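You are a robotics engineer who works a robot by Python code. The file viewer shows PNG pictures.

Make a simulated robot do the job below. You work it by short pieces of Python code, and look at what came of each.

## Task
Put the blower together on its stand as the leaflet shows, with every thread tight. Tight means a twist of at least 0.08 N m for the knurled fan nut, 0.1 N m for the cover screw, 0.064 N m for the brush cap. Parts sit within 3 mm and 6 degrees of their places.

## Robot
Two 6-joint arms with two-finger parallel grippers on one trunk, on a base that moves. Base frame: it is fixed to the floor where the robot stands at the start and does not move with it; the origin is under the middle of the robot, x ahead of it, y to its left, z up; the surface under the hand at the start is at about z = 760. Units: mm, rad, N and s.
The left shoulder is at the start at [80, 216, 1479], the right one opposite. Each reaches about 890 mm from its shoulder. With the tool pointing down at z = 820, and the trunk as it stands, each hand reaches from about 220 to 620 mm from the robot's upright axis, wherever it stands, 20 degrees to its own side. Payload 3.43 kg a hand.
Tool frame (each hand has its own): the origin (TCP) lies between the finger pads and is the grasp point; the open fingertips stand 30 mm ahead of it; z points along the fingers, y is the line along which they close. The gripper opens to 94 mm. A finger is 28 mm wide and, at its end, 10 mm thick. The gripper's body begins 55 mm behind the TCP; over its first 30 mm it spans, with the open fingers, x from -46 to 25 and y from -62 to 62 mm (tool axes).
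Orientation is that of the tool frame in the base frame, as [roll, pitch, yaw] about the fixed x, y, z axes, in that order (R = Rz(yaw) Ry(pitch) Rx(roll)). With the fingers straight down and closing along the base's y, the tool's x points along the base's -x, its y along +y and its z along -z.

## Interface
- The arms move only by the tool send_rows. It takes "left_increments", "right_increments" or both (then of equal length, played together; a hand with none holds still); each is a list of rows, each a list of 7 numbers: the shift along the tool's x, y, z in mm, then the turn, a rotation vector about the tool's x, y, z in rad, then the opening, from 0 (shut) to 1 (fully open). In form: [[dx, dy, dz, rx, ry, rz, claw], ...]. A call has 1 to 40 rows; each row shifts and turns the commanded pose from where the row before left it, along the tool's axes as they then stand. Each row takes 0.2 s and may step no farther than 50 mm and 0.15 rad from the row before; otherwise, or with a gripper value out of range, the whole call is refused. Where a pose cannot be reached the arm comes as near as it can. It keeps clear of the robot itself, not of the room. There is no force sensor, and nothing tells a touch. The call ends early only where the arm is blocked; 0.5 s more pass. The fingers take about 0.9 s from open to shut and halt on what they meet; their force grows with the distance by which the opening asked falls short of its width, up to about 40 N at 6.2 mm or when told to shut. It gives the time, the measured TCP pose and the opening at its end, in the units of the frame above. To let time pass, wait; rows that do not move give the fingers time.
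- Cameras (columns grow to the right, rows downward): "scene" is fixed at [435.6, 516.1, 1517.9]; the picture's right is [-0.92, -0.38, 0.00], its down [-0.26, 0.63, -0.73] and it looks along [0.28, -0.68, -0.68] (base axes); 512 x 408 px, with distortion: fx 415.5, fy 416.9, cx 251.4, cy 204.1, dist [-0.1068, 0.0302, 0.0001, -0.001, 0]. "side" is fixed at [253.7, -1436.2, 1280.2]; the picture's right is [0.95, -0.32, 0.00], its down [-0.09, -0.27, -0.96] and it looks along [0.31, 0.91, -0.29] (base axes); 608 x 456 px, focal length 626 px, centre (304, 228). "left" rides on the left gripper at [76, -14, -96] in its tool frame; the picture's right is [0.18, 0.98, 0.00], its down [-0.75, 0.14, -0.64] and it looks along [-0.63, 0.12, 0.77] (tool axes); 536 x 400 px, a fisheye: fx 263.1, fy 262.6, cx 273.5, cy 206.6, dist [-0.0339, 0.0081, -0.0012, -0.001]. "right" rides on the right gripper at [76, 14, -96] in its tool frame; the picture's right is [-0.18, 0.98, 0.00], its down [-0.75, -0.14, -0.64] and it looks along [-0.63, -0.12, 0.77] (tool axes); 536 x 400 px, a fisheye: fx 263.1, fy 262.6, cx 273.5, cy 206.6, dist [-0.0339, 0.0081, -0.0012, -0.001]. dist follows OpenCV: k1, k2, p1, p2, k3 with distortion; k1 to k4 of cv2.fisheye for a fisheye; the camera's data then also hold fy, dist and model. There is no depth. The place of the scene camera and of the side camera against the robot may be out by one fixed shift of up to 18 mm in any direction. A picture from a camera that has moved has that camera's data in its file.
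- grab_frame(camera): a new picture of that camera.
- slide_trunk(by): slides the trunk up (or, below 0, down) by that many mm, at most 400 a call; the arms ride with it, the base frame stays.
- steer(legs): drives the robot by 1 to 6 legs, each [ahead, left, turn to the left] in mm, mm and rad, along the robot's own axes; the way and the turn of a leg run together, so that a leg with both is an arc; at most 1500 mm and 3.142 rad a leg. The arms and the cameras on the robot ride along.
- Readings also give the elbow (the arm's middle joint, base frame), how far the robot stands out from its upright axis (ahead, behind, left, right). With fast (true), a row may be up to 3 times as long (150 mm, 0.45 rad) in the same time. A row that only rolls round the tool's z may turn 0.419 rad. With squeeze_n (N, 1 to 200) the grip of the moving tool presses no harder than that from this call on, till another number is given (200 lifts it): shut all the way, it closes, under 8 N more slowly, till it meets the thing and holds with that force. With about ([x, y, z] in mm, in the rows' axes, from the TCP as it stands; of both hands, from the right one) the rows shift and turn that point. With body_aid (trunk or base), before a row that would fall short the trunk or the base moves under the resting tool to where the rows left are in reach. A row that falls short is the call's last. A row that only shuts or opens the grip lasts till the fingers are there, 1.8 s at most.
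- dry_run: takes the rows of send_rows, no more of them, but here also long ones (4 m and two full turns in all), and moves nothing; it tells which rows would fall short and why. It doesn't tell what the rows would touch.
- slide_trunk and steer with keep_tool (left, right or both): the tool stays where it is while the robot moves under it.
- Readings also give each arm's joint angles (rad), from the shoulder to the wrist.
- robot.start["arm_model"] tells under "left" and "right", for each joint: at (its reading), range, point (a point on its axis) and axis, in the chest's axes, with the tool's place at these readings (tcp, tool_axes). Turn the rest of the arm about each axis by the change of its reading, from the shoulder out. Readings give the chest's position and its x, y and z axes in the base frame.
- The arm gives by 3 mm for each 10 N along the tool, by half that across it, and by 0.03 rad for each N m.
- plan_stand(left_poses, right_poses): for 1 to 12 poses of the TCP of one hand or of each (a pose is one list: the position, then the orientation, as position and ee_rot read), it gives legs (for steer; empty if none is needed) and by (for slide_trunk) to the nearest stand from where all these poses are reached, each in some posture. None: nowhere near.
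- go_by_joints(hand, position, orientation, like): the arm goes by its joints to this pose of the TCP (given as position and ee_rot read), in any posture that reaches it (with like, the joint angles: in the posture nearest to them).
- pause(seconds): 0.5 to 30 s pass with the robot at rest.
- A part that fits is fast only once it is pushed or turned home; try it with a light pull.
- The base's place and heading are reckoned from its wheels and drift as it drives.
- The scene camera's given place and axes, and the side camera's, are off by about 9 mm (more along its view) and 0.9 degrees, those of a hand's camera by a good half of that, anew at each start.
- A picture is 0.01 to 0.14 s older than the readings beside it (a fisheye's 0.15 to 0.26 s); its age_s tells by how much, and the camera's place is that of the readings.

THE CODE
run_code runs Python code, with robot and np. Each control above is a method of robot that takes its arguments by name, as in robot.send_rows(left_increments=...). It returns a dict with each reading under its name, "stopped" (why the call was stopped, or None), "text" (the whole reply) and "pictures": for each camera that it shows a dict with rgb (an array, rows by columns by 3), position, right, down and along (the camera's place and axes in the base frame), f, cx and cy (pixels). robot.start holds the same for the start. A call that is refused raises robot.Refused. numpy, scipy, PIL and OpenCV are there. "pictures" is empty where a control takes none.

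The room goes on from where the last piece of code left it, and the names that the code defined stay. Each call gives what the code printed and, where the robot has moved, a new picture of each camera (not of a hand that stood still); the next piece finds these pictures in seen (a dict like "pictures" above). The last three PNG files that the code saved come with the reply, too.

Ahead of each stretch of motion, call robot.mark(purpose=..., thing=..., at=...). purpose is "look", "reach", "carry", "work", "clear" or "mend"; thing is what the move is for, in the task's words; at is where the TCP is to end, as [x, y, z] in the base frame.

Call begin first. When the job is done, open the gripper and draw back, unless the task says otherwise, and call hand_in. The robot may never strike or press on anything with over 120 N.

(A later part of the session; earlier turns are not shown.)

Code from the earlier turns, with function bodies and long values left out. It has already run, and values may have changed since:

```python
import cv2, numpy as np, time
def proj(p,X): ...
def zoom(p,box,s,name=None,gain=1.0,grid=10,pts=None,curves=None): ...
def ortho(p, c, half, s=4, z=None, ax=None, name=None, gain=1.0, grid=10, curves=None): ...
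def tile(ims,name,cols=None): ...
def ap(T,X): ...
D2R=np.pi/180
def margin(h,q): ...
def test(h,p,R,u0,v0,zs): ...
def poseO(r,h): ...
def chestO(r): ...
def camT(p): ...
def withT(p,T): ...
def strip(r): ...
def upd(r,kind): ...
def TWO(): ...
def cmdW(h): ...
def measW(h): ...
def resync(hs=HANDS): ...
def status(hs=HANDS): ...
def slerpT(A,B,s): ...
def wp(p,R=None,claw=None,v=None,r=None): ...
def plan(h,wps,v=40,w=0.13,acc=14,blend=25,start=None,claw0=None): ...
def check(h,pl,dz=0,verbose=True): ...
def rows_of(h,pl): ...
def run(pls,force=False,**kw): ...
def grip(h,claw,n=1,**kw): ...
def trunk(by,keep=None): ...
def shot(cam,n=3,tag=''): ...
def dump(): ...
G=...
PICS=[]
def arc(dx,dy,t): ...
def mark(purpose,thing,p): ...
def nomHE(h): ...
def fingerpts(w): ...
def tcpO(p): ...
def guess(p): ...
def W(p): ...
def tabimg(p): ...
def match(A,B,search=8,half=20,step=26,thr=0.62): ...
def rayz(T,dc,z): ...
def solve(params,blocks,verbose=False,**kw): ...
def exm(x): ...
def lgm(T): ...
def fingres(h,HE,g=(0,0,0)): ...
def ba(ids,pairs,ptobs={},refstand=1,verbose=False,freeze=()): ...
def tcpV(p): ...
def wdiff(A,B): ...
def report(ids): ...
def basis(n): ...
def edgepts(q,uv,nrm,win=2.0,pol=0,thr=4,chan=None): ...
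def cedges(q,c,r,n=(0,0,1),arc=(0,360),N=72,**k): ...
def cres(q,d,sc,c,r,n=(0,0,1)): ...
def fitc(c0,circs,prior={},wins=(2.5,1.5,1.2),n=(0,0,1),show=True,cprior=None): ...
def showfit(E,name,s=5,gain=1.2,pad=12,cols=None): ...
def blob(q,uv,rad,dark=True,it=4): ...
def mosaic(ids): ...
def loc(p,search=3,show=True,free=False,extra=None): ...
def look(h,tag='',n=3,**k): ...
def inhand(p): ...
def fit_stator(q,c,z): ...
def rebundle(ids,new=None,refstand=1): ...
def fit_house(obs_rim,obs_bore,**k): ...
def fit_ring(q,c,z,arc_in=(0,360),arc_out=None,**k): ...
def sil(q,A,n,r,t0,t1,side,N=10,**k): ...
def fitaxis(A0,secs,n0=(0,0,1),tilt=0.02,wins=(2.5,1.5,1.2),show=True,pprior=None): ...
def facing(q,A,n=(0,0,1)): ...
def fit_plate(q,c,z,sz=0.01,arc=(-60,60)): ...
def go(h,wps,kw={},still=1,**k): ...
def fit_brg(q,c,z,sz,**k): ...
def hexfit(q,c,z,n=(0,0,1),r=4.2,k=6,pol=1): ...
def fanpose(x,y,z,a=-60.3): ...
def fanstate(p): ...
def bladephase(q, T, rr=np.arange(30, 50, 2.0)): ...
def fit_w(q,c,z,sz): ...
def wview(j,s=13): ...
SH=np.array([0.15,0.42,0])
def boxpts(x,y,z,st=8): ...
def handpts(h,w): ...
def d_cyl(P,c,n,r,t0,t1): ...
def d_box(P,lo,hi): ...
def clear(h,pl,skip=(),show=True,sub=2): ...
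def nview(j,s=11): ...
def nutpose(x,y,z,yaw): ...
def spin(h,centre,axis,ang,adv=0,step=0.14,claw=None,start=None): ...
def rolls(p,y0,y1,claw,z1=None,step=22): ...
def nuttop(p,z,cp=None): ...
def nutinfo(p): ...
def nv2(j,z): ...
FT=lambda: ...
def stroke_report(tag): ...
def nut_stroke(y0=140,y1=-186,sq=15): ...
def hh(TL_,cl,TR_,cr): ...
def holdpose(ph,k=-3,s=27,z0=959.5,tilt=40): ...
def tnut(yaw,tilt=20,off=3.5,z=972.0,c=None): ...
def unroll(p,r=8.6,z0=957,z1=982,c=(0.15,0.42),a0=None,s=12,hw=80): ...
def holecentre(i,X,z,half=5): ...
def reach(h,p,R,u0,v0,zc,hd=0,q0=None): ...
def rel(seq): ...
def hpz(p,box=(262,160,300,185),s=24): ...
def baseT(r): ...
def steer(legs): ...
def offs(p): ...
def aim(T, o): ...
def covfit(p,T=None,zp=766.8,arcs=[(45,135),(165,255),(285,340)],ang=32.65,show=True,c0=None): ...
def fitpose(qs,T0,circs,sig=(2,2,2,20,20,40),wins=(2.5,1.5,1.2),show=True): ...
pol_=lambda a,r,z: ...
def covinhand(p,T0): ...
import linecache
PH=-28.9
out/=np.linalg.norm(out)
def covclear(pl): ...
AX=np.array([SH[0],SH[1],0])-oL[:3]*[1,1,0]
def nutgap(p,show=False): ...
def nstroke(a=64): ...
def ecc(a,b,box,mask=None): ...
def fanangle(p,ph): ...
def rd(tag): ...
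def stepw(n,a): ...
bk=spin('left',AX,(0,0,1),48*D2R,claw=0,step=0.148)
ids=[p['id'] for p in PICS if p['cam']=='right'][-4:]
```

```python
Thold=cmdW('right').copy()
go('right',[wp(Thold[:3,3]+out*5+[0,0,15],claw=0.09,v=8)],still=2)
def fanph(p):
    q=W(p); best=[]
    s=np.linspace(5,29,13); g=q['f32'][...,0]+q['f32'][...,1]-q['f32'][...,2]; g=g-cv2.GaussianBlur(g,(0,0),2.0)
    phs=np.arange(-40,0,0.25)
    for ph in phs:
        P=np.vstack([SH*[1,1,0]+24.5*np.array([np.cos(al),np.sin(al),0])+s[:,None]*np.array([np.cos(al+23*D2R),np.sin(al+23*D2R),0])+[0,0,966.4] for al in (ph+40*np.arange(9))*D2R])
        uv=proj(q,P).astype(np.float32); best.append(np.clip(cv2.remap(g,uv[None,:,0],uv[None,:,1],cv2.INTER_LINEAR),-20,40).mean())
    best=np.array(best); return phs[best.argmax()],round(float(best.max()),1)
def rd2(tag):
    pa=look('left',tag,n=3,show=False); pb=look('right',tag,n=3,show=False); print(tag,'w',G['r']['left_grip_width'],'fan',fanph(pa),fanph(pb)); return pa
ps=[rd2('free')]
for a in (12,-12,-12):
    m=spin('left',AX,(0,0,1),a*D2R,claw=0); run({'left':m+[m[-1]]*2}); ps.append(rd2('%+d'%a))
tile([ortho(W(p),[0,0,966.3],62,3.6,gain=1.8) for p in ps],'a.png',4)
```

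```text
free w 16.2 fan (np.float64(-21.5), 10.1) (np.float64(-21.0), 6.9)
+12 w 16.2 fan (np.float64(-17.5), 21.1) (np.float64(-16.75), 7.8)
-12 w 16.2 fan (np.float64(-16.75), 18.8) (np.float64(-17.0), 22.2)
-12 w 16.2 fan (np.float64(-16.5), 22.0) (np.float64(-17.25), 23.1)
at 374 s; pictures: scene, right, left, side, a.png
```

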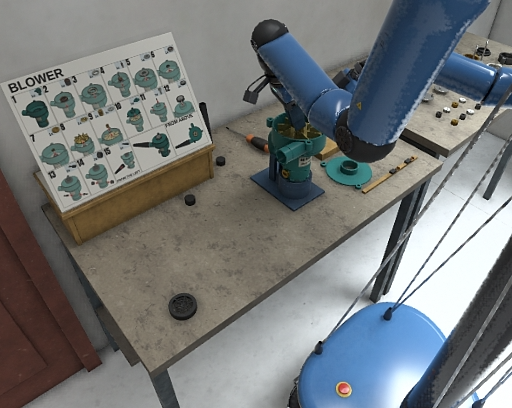

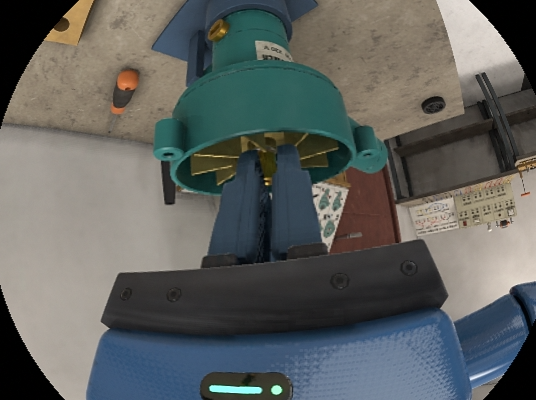

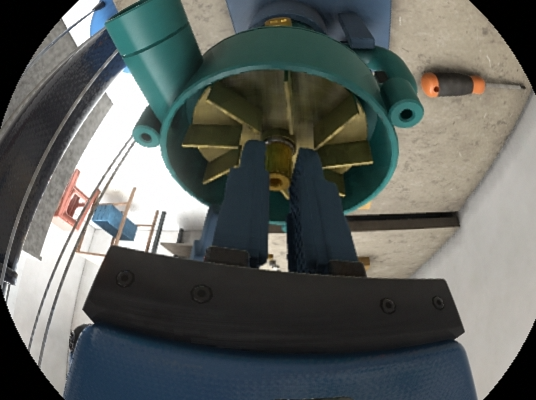

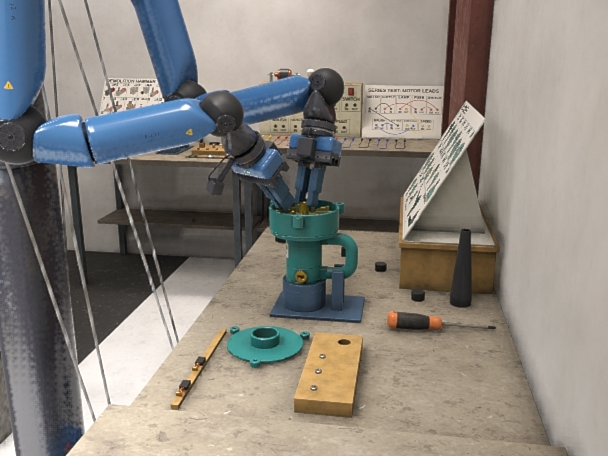

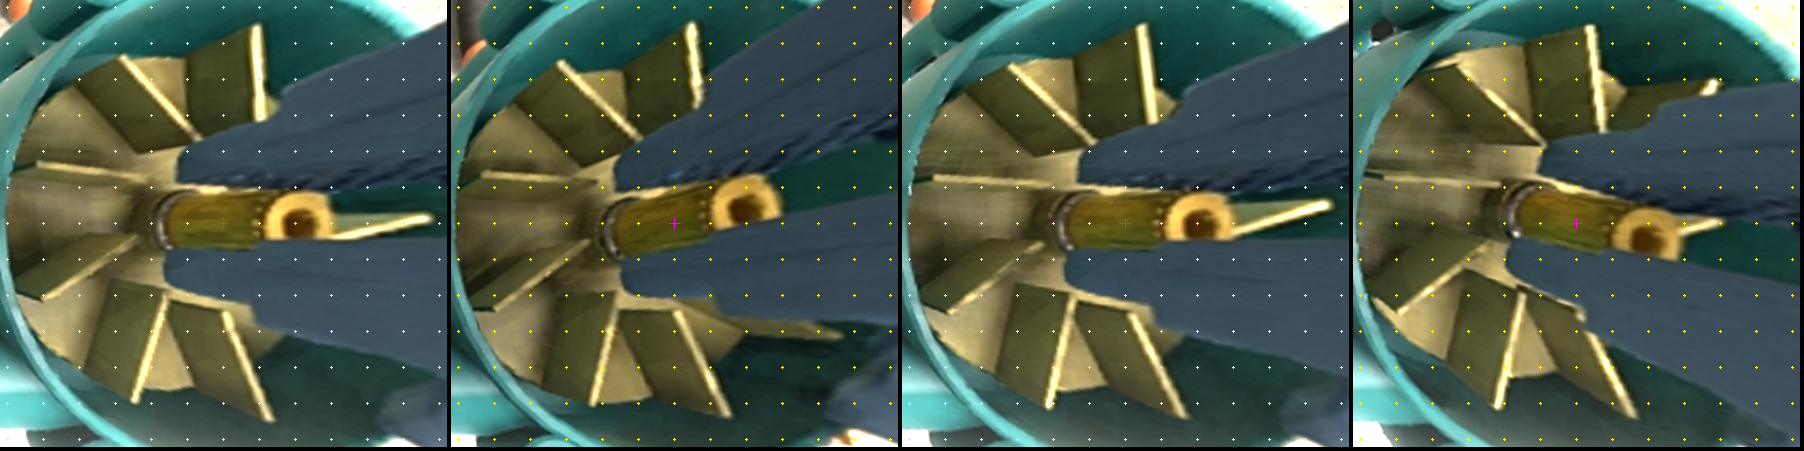

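```python
for a in (-9,-9,-9,-9):
    m=spin('left',AX,(0,0,1),a*D2R,claw=0); run({'left':m+[m[-1]]*2}); ps.append(rd2('%+d'%a)); print('   gap',nutgap(ps[-1])[:3],offs(ps[-1]).round(1))
tile([zoom(p,(250,125,310,205),7,gain=2,grid=0) for p in ps],'a.png',4)
```

```text
-9 w 16.2 fan (np.float64(-17.5), 18.9) (np.float64(-18.25), 22.6)
   gap (np.float64(981.32), np.float64(957.68), np.float64(23.65)) [-2.6  1.5  0.3 -1.4 -4.5  2.4]
-9 w 16.2 fan (np.float64(-17.75), 16.5) (np.float64(-18.5), 23.4)
   gap (np.float64(981.5), np.float64(957.93), np.float64(23.57)) [-1.7  1.4  0.6  0.5 -0.8  1.5]
-9 w 16.2 fan (np.float64(-20.0), 10.6) (np.float64(-15.25), 17.7)
   gap (np.float64(981.36), np.float64(958.05), np.float64(23.31)) [-1.9  1.5  0.7 -1.1 -4.2  1.9]
-9 w 16.2 fan (np.float64(-24.75), 9.0) (np.float64(-20.75), 16.3)
   gap (np.float64(981.38), np.float64(958.07), np.float64(23.31)) [-1.6  1.2  0.7  0.6 -2.5  6.1]
at 378 s; pictures: scene, left, side, a.png
```

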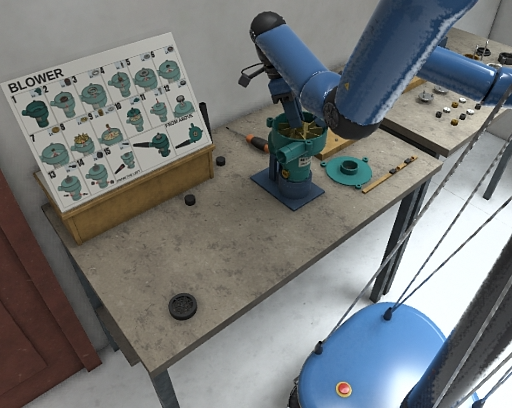

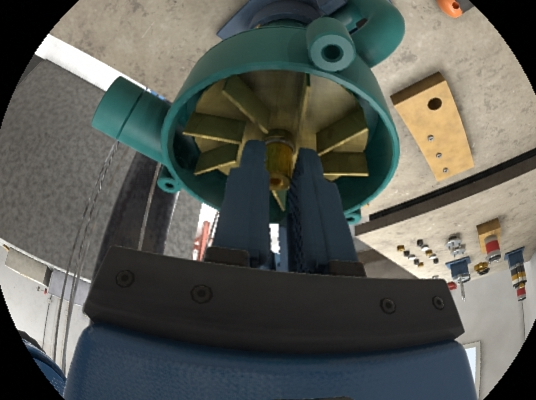

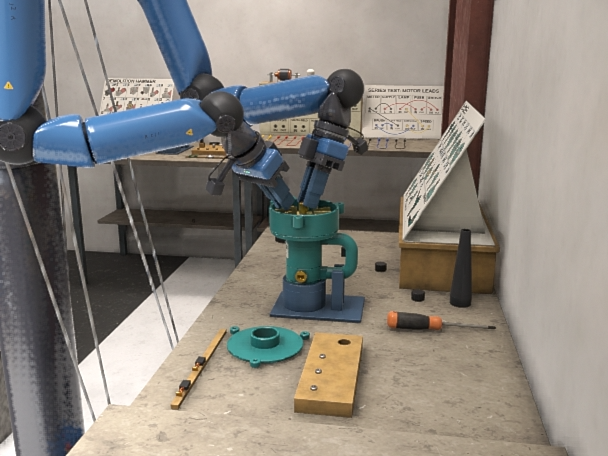

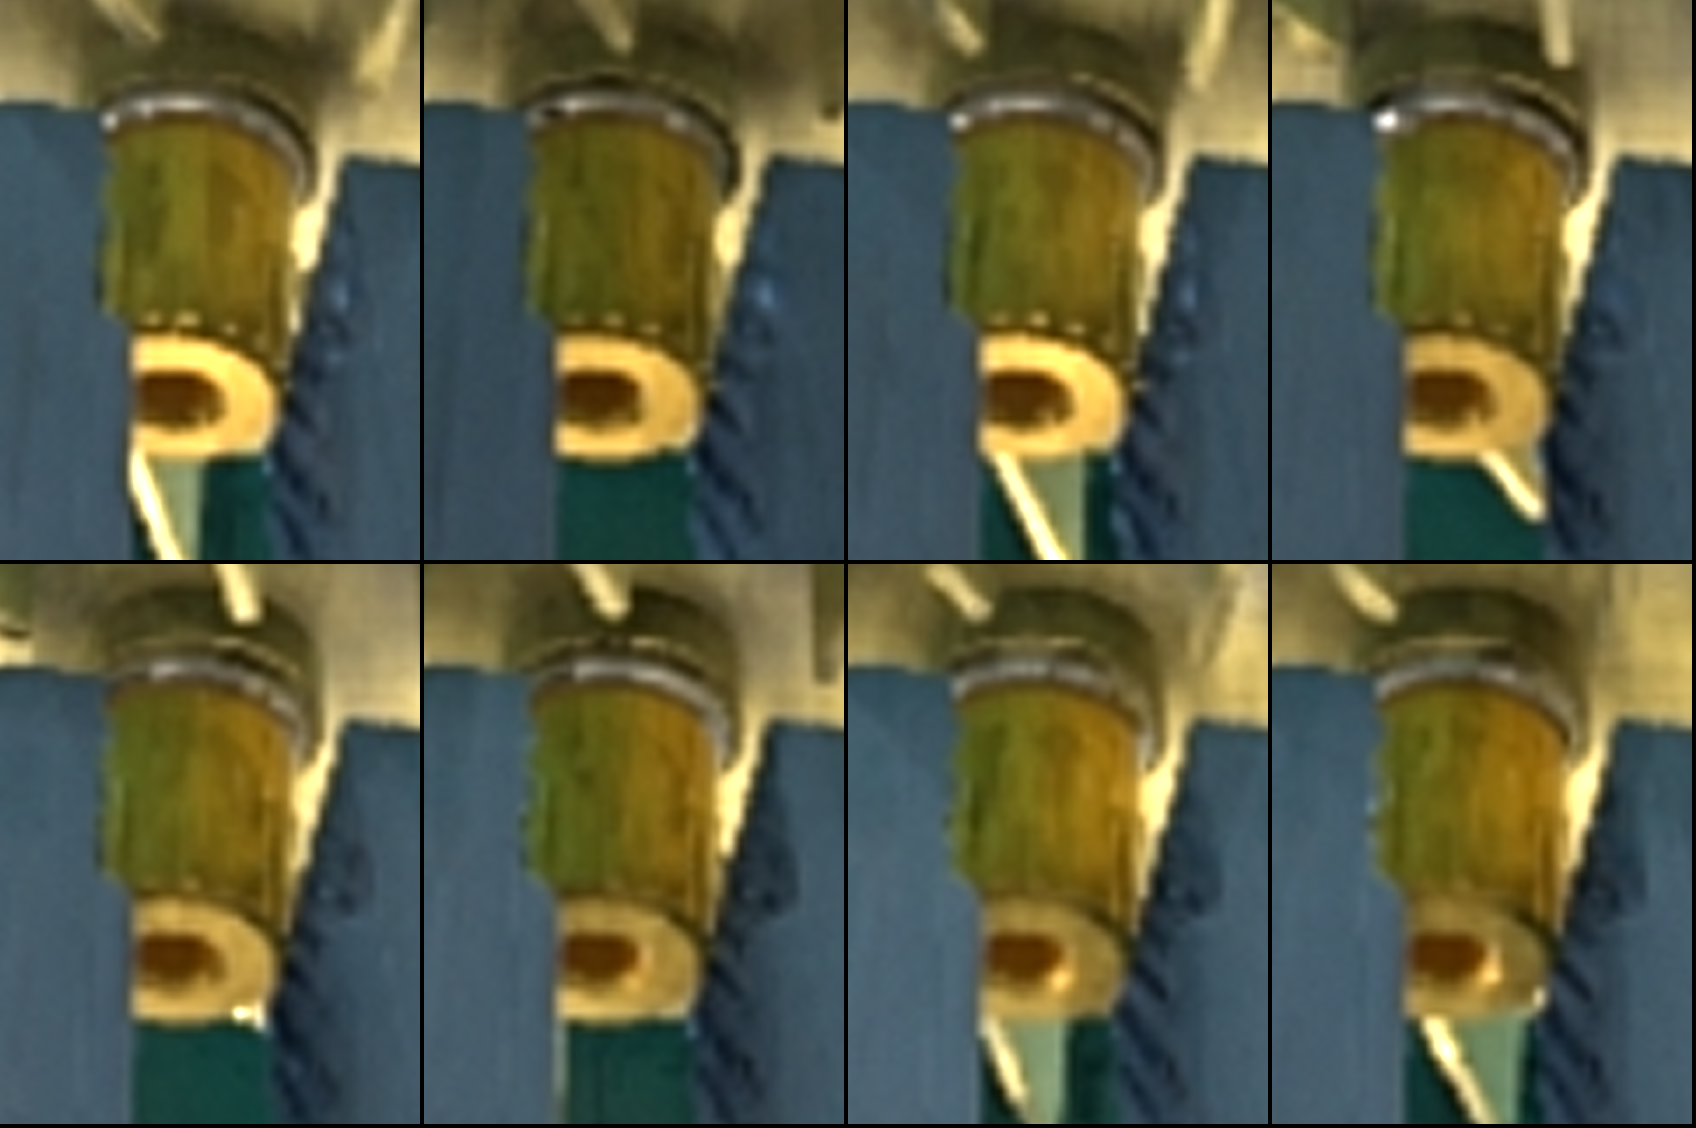

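```python
def rd3(tag):
    pa=look('left',tag,n=4,show=False); pb=look('right',tag,n=4,show=False); print(tag,'w',G['r']['left_grip_width'],'fan',fanph(pa),fanph(pb),'gap',nutgap(pa)[:3]); return pa,pb
qs=[rd3('before')]
m=spin('left',AX,(0,0,1),58*D2R,claw=0,step=0.148); run({'left':m+[m[-1]]*2}); qs.append(rd3('+58'))
grip('left',0.25,1); run({'left':spin('left',AX,(0,0,1),-58*D2R,claw=0.25,step=0.148)}); grip('left',0,1); grip('left',0,1); qs.append(rd3('regrip'))
for k in range(2):
    m=spin('left',AX,(0,0,1),29*D2R,claw=0,step=0.148); run({'left':m+[m[-1]]*2}); qs.append(rd3('+29'))
tile([ortho(W(p[0]),[0,0,966.3],62,3,gain=1.8) for p in qs]+[zoom(p[1],(180,120,345,200),2.25,gain=1.6,grid=0) for p in qs],'a.png',5)
```

```text
before w 16.2 fan (np.float64(-24.75), 8.9) (np.float64(-20.75), 16.1) gap (np.float64(981.57), np.float64(958.03), np.float64(23.54))
+58 w 16.2 fan (np.float64(-23.75), 19.5) (np.float64(-20.25), 8.9) gap (np.float64(980.78), np.float64(956.97), np.float64(23.82))
regrip w 16.7 fan (np.float64(-24.5), 12.1) (np.float64(-17.0), 9.8) gap (np.float64(981.28), np.float64(957.01), np.float64(24.27))
+29 w 16.7 fan (np.float64(-24.0), 10.4) (np.float64(-16.25), 10.8) gap (np.float64(981.05), np.float64(956.0), np.float64(25.04))
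+29 w 16.7 fan (np.float64(-24.0), 6.0) (np.float64(-15.5), 9.3) gap (np.float64(980.52), np.float64(958.3), np.float64(22.22))
at 388 s; pictures: scene, left, side, a.png
```

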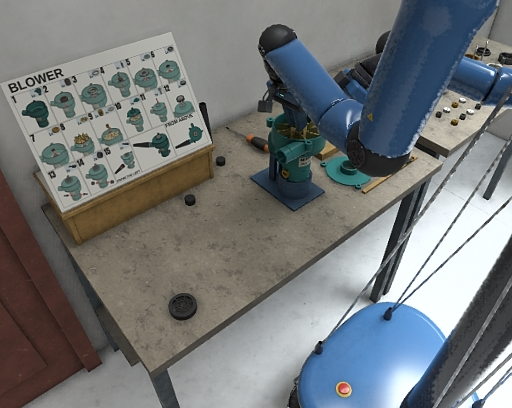

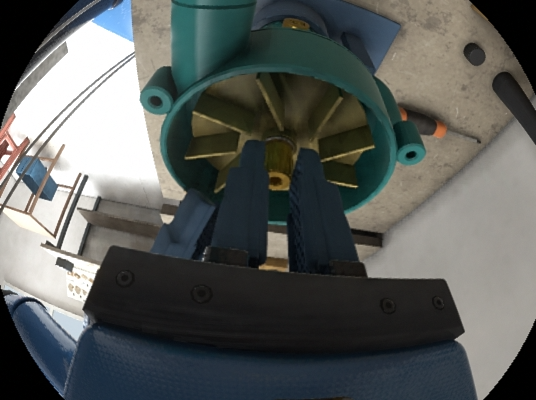

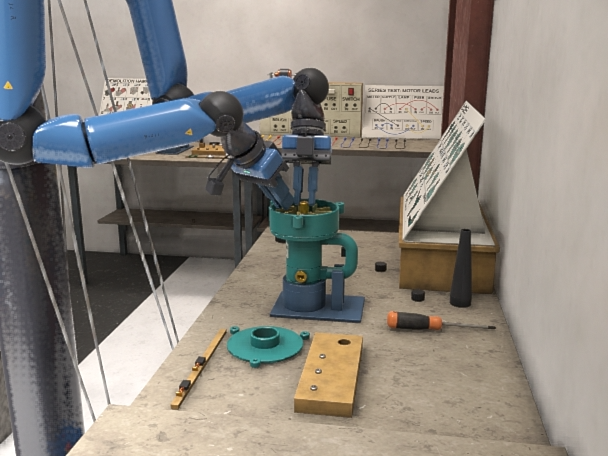

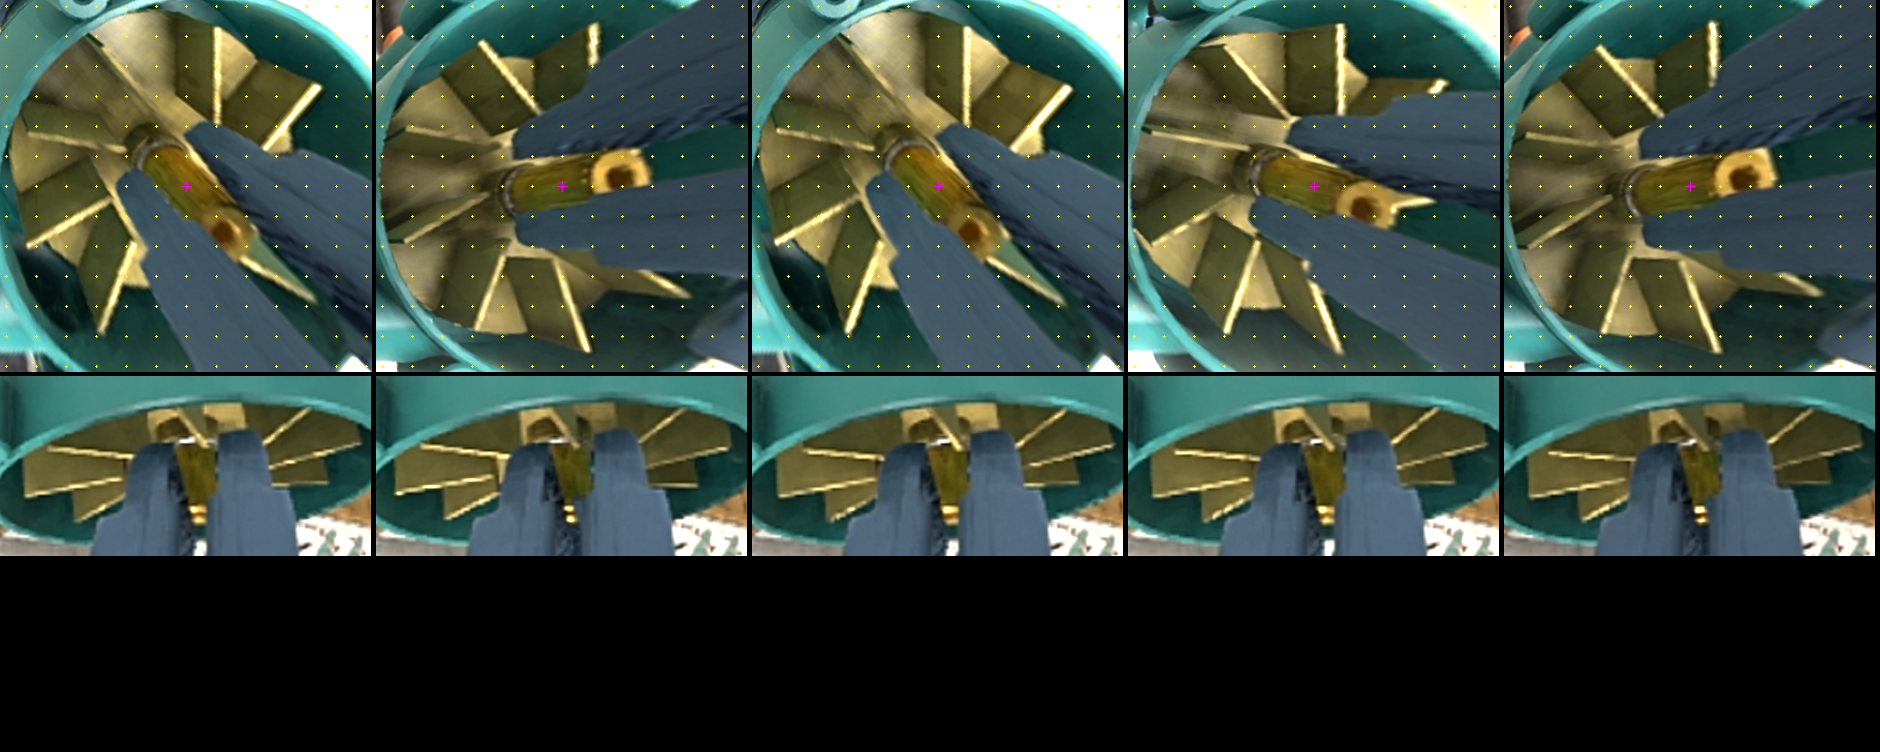

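```python
mark('work','knurled fan nut (light pull)',cmdW('left')[:3,3])
def fanz(p):
    q=W(p); s=np.linspace(5,29,13); g=q['f32'][...,0]+q['f32'][...,1]-q['f32'][...,2]; g=g-cv2.GaussianBlur(g,(0,0),2.0); best=(-9,)
    for ph in np.arange(-30,-10,0.5):
        P0=np.vstack([SH*[1,1,0]+24.5*np.array([np.cos(al),np.sin(al),0])+s[:,None]*np.array([np.cos(al+23*D2R),np.sin(al+23*D2R),0]) for al in (ph+40*np.arange(9))*D2R])
        for z in np.arange(964.5,972,0.1):
            uv=proj(q,P0+[0,0,z]).astype(np.float32); sc=np.clip(cv2.remap(g,uv[None,:,0],uv[None,:,1],cv2.INTER_LINEAR),-20,40).mean()
            if sc>best[0]: best=(round(float(sc),1),float(ph),round(float(z),2))
    return best
T0=cmdW('left').copy(); zs=[qs[-1]]
print('start',tcpV(zs[0][0])[2,3].round(2),fanz(zs[0][1]),fanz(zs[0][0]))
for dz in (2.2,4.4):
    T=T0.copy(); T[2,3]+=dz; run({'left':[(T,0)]*4})
    pa=look('left','pull',n=4,show=False); pb=look('right','pull',n=4,show=False); zs.append((pa,pb))
    print(dz,'hand z',tcpV(pa)[2,3].round(2),'off',offs(pa).round(1),'fan (right cam)',fanz(pb),'(left cam)',fanz(pa),'nut',nutgap(pa)[:3])
tile([zoom(p[0],(250,120,310,205),8,gain=2,grid=0) for p in zs]+[zoom(p[1],(235,120,300,190),8,gain=1.8,grid=0) for p in zs],'a.png',3)
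```

```text
start 1002.09 (17.0, -21.5, 968.3) (20.1, -22.0, 965.0)
2.2 hand z 1002.22 off [-3.3  2.1 -1.7  0.1  1.2  1.4] fan (right cam) (16.2, -22.5, 967.6) (left cam) (20.5, -22.0, 965.2) nut (np.float64(980.69), np.float64(959.22), np.float64(21.47))
4.4 hand z 1004.63 off [-3.5  2.  -1.5  0.5 -0.1  1.2] fan (right cam) (22.5, -23.0, 968.3) (left cam) (19.8, -21.5, 966.7) nut (np.float64(980.3), np.float64(956.71), np.float64(23.59))
at 390 s; pictures: scene, side, a.png
```

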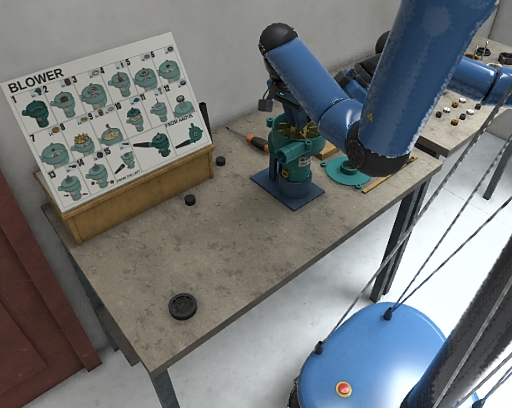

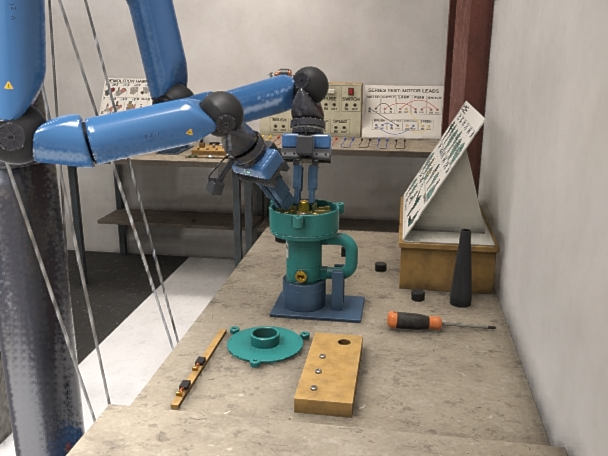

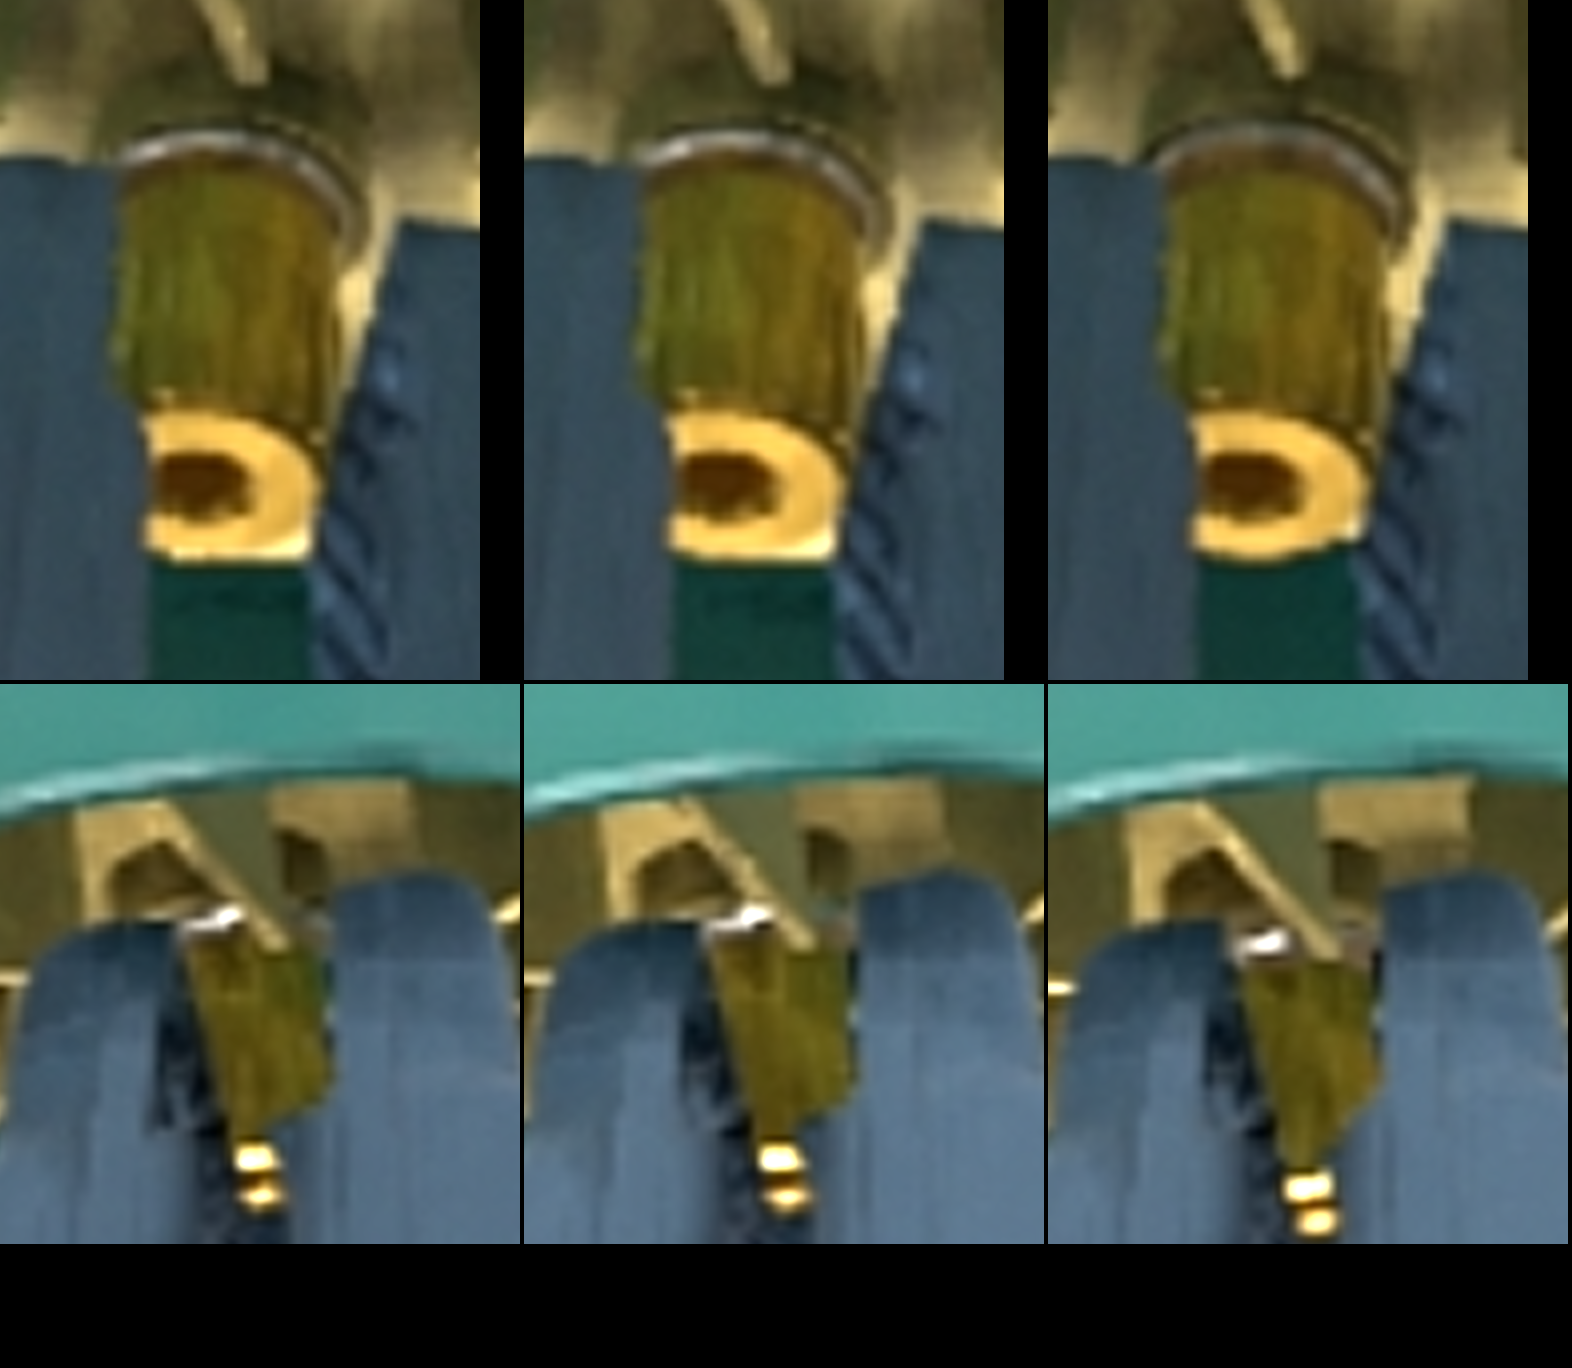

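```python
run({'left':[(T0,0)]*4})
pa=look('left','let down',n=4,show=False); pb=look('right','let down',n=4,show=False); print(offs(pa).round(1),tcpV(pa)[2,3])
rids=[p['id'] for p in PICS if p['cam']=='right' and p['id']>=qs[0][0]['id']-17]
ims=[]
for i in rids:
    p=PICS[i]; q=W(p); v=q['position']-np.r_[SH[:2],980]; v[2]=0; v/=np.linalg.norm(v); ax=(np.cross([0,0,1.],v),np.array([0,0,-1.]))
    im=ortho(q,np.r_[SH[:2],970],(7,18),12,ax=ax,grid=0,gain=1.5); g=im[...,0].astype(float)-0.3*im[...,2]
    prof=g[:,50:118].mean(1)[:170]; z=970+18-np.arange(170)/12; w=np.clip(prof-0.55*prof.max(),0,None)
    print(i,p['tag'],'glint z %.2f'%((w*z).sum()/w.sum()),'left z %.2f'%tcpV(i-1)[2,3] if PICS[i-1]['cam']=='left' else '')
    cv2.putText(im,p['tag'],(2,14),0,0.5,(255,255,0),1); ims.append(im)
tile(ims,'a.png',10)
tile([zoom(PICS[67],(260,135,295,170),14,gain=1.3,grid=5),zoom(PICS[62],(290,72,330,107),14,gain=1.3,grid=5),zoom(PICS[76],(260,125,295,160),14,gain=1.3,grid=5),zoom(PICS[61],(252,150,287,200),12,gain=1.5,grid=5)],'b.png')
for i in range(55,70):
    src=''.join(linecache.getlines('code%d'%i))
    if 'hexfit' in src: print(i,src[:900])
```

```text
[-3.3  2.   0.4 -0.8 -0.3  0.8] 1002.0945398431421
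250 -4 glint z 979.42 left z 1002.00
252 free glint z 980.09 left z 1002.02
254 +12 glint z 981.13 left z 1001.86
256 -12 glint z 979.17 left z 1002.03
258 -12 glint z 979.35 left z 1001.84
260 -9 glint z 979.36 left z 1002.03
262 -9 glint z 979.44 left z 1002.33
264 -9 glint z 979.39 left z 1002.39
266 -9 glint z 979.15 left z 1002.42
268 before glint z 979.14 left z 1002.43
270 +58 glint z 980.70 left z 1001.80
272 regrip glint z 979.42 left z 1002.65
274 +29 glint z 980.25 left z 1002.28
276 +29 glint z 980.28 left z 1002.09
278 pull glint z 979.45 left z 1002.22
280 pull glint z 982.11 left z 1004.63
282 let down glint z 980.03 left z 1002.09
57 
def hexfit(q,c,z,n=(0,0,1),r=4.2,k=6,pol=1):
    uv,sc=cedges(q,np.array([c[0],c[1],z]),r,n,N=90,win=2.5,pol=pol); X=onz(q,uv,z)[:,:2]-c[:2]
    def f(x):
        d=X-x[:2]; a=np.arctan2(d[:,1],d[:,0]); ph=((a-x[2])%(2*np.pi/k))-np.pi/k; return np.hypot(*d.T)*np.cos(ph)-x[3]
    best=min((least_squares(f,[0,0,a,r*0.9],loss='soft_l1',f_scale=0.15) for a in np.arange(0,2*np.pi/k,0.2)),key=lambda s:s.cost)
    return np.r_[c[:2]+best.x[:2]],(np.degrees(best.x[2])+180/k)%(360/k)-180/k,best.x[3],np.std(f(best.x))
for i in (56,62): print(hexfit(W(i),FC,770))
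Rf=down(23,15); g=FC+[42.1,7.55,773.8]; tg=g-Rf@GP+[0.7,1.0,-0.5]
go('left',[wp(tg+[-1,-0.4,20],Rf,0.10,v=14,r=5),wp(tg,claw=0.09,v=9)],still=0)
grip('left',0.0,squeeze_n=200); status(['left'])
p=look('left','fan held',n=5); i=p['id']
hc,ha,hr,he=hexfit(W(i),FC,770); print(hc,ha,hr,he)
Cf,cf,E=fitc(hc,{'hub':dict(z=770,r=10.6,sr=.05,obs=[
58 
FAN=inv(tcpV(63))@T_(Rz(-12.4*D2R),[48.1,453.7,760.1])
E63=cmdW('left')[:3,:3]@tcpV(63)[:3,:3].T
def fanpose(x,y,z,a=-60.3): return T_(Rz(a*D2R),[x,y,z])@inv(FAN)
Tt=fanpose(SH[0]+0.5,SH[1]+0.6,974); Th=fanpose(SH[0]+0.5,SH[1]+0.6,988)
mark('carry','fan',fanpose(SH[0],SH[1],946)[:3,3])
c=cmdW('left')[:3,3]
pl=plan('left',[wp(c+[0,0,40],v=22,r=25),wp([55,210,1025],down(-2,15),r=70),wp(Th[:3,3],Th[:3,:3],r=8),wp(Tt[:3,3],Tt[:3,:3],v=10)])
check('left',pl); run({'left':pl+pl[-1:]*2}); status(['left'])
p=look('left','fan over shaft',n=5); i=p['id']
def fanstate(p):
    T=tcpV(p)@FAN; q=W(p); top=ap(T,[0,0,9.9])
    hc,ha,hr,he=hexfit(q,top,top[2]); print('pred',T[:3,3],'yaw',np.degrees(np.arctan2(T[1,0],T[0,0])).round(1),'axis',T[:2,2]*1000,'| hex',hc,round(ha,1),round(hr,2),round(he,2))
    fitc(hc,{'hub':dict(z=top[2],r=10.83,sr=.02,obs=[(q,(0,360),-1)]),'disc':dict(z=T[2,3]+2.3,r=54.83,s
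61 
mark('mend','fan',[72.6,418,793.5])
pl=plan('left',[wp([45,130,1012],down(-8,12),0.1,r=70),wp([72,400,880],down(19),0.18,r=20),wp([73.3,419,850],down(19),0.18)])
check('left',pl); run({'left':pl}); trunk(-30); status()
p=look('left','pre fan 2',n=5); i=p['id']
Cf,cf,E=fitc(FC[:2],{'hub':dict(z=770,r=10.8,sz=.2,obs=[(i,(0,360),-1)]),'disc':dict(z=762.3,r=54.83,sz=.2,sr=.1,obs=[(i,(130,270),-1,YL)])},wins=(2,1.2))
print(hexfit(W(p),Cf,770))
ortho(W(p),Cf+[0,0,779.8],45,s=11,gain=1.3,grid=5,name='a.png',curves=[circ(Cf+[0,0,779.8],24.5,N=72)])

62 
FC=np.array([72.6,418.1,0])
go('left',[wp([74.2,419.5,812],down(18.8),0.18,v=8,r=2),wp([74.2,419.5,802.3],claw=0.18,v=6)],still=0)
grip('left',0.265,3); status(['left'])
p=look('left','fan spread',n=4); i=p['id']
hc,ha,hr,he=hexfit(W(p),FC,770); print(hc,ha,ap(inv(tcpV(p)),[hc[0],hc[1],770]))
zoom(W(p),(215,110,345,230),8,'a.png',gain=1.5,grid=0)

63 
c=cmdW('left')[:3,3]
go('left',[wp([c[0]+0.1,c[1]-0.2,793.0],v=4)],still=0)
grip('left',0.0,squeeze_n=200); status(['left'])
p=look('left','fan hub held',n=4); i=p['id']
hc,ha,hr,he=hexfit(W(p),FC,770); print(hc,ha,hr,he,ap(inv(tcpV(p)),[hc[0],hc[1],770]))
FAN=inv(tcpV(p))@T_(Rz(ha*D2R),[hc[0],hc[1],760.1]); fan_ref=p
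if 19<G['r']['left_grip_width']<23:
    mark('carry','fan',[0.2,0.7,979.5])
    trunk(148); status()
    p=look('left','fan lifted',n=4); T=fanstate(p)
at 390 s; pictures: scene, side, a.png
```

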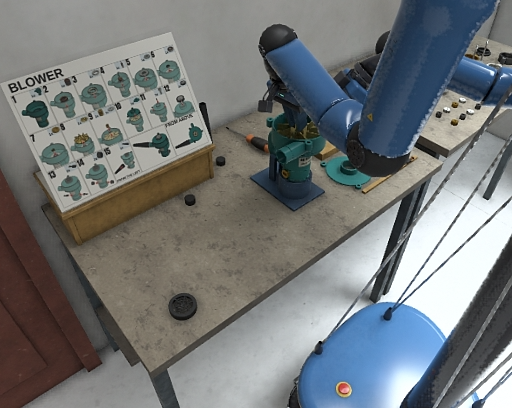

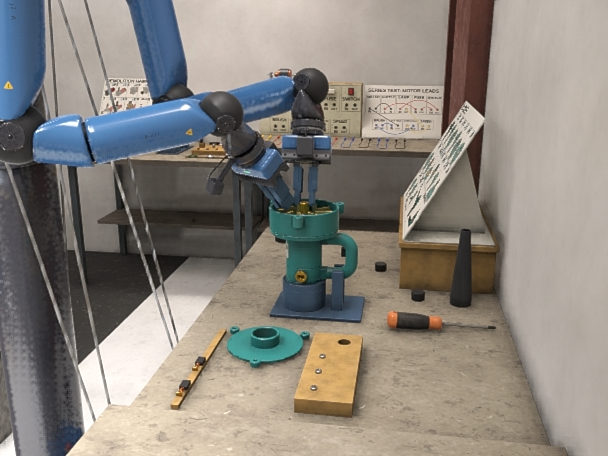

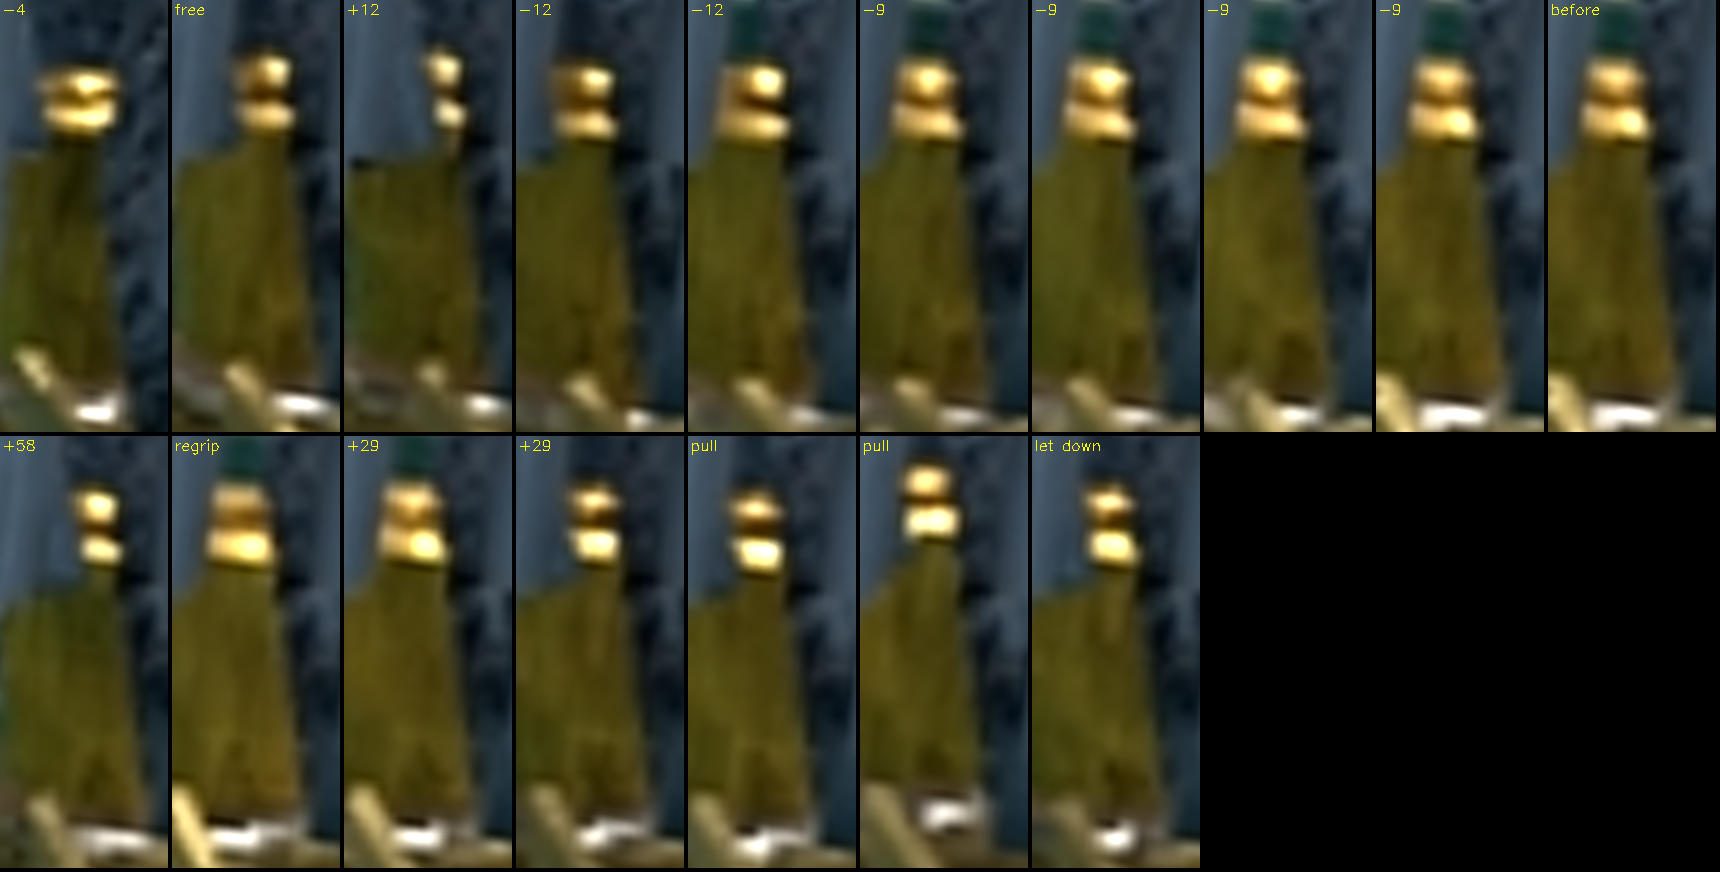

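```python
for i,c in ((56,[48.1,453.7]),(62,[48.1,453.7]),(67,[72.6,418.1]),(69,[72.6,418.1])):
    print(i,hexfit(W(i),np.array(c+[0]),770))
hexa=lambda c,z,a,rap:np.array([[c[0]+rap/np.cos(((t-a)%60-30)*D2R)*np.cos(t*D2R),c[1]+rap/np.cos(((t-a)%60-30)*D2R)*np.sin(t*D2R),z] for t in np.arange(0,360,5.)])
ims=[ortho(W(69),[72.6,418.1,770],8,28,gain=1.6,grid=2),ortho(W(67),[72.6,418.1,770],8,28,gain=1.4,grid=2),ortho(W(76),[0.15,0.42,956.2],8,28,gain=1.3,grid=2),ortho(W(75),[0.15,0.42,956.2],8,28,gain=2,grid=2)]
ims+=[ortho(W(i),[0.15,0.42,956.0],8,28,gain=1.5,grid=2) for i in (61,55,46,39)]
tile(ims,'a.png',4)
def side_on(i,zc=950,h=(14,26),s=14,gain=1.6):
    q=W(i); v=q['position']-np.r_[SH[:2],zc]; v[2]=0; v/=np.linalg.norm(v); return ortho(q,np.r_[SH[:2],zc],h,s,ax=(np.cross([0,0,1.],v),np.array([0,0,-1.])),gain=gain,grid=5)
tile([side_on(i) for i in (55,61,76,82)],'b.png')
```

```text
56 (array([ 48.28, 453.24]), np.float64(-9.116210474149298), np.float64(4.0754407439358245), np.float64(0.1556162428467527))
62 (array([ 48.13, 453.26]), np.float64(-10.662404971667154), np.float64(4.273618688216761), np.float64(0.09222469616264349))
67 (array([ 72.72, 418.2 ]), np.float64(-24.270674488929075), np.float64(4.176279586313884), np.float64(0.10531153445975591))
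69 (array([ 72.18, 417.47]), np.float64(-20.514070199981518), np.float64(4.222220400701709), np.float64(0.24173905204273674))
at 390 s; pictures: a.png, b.png
```

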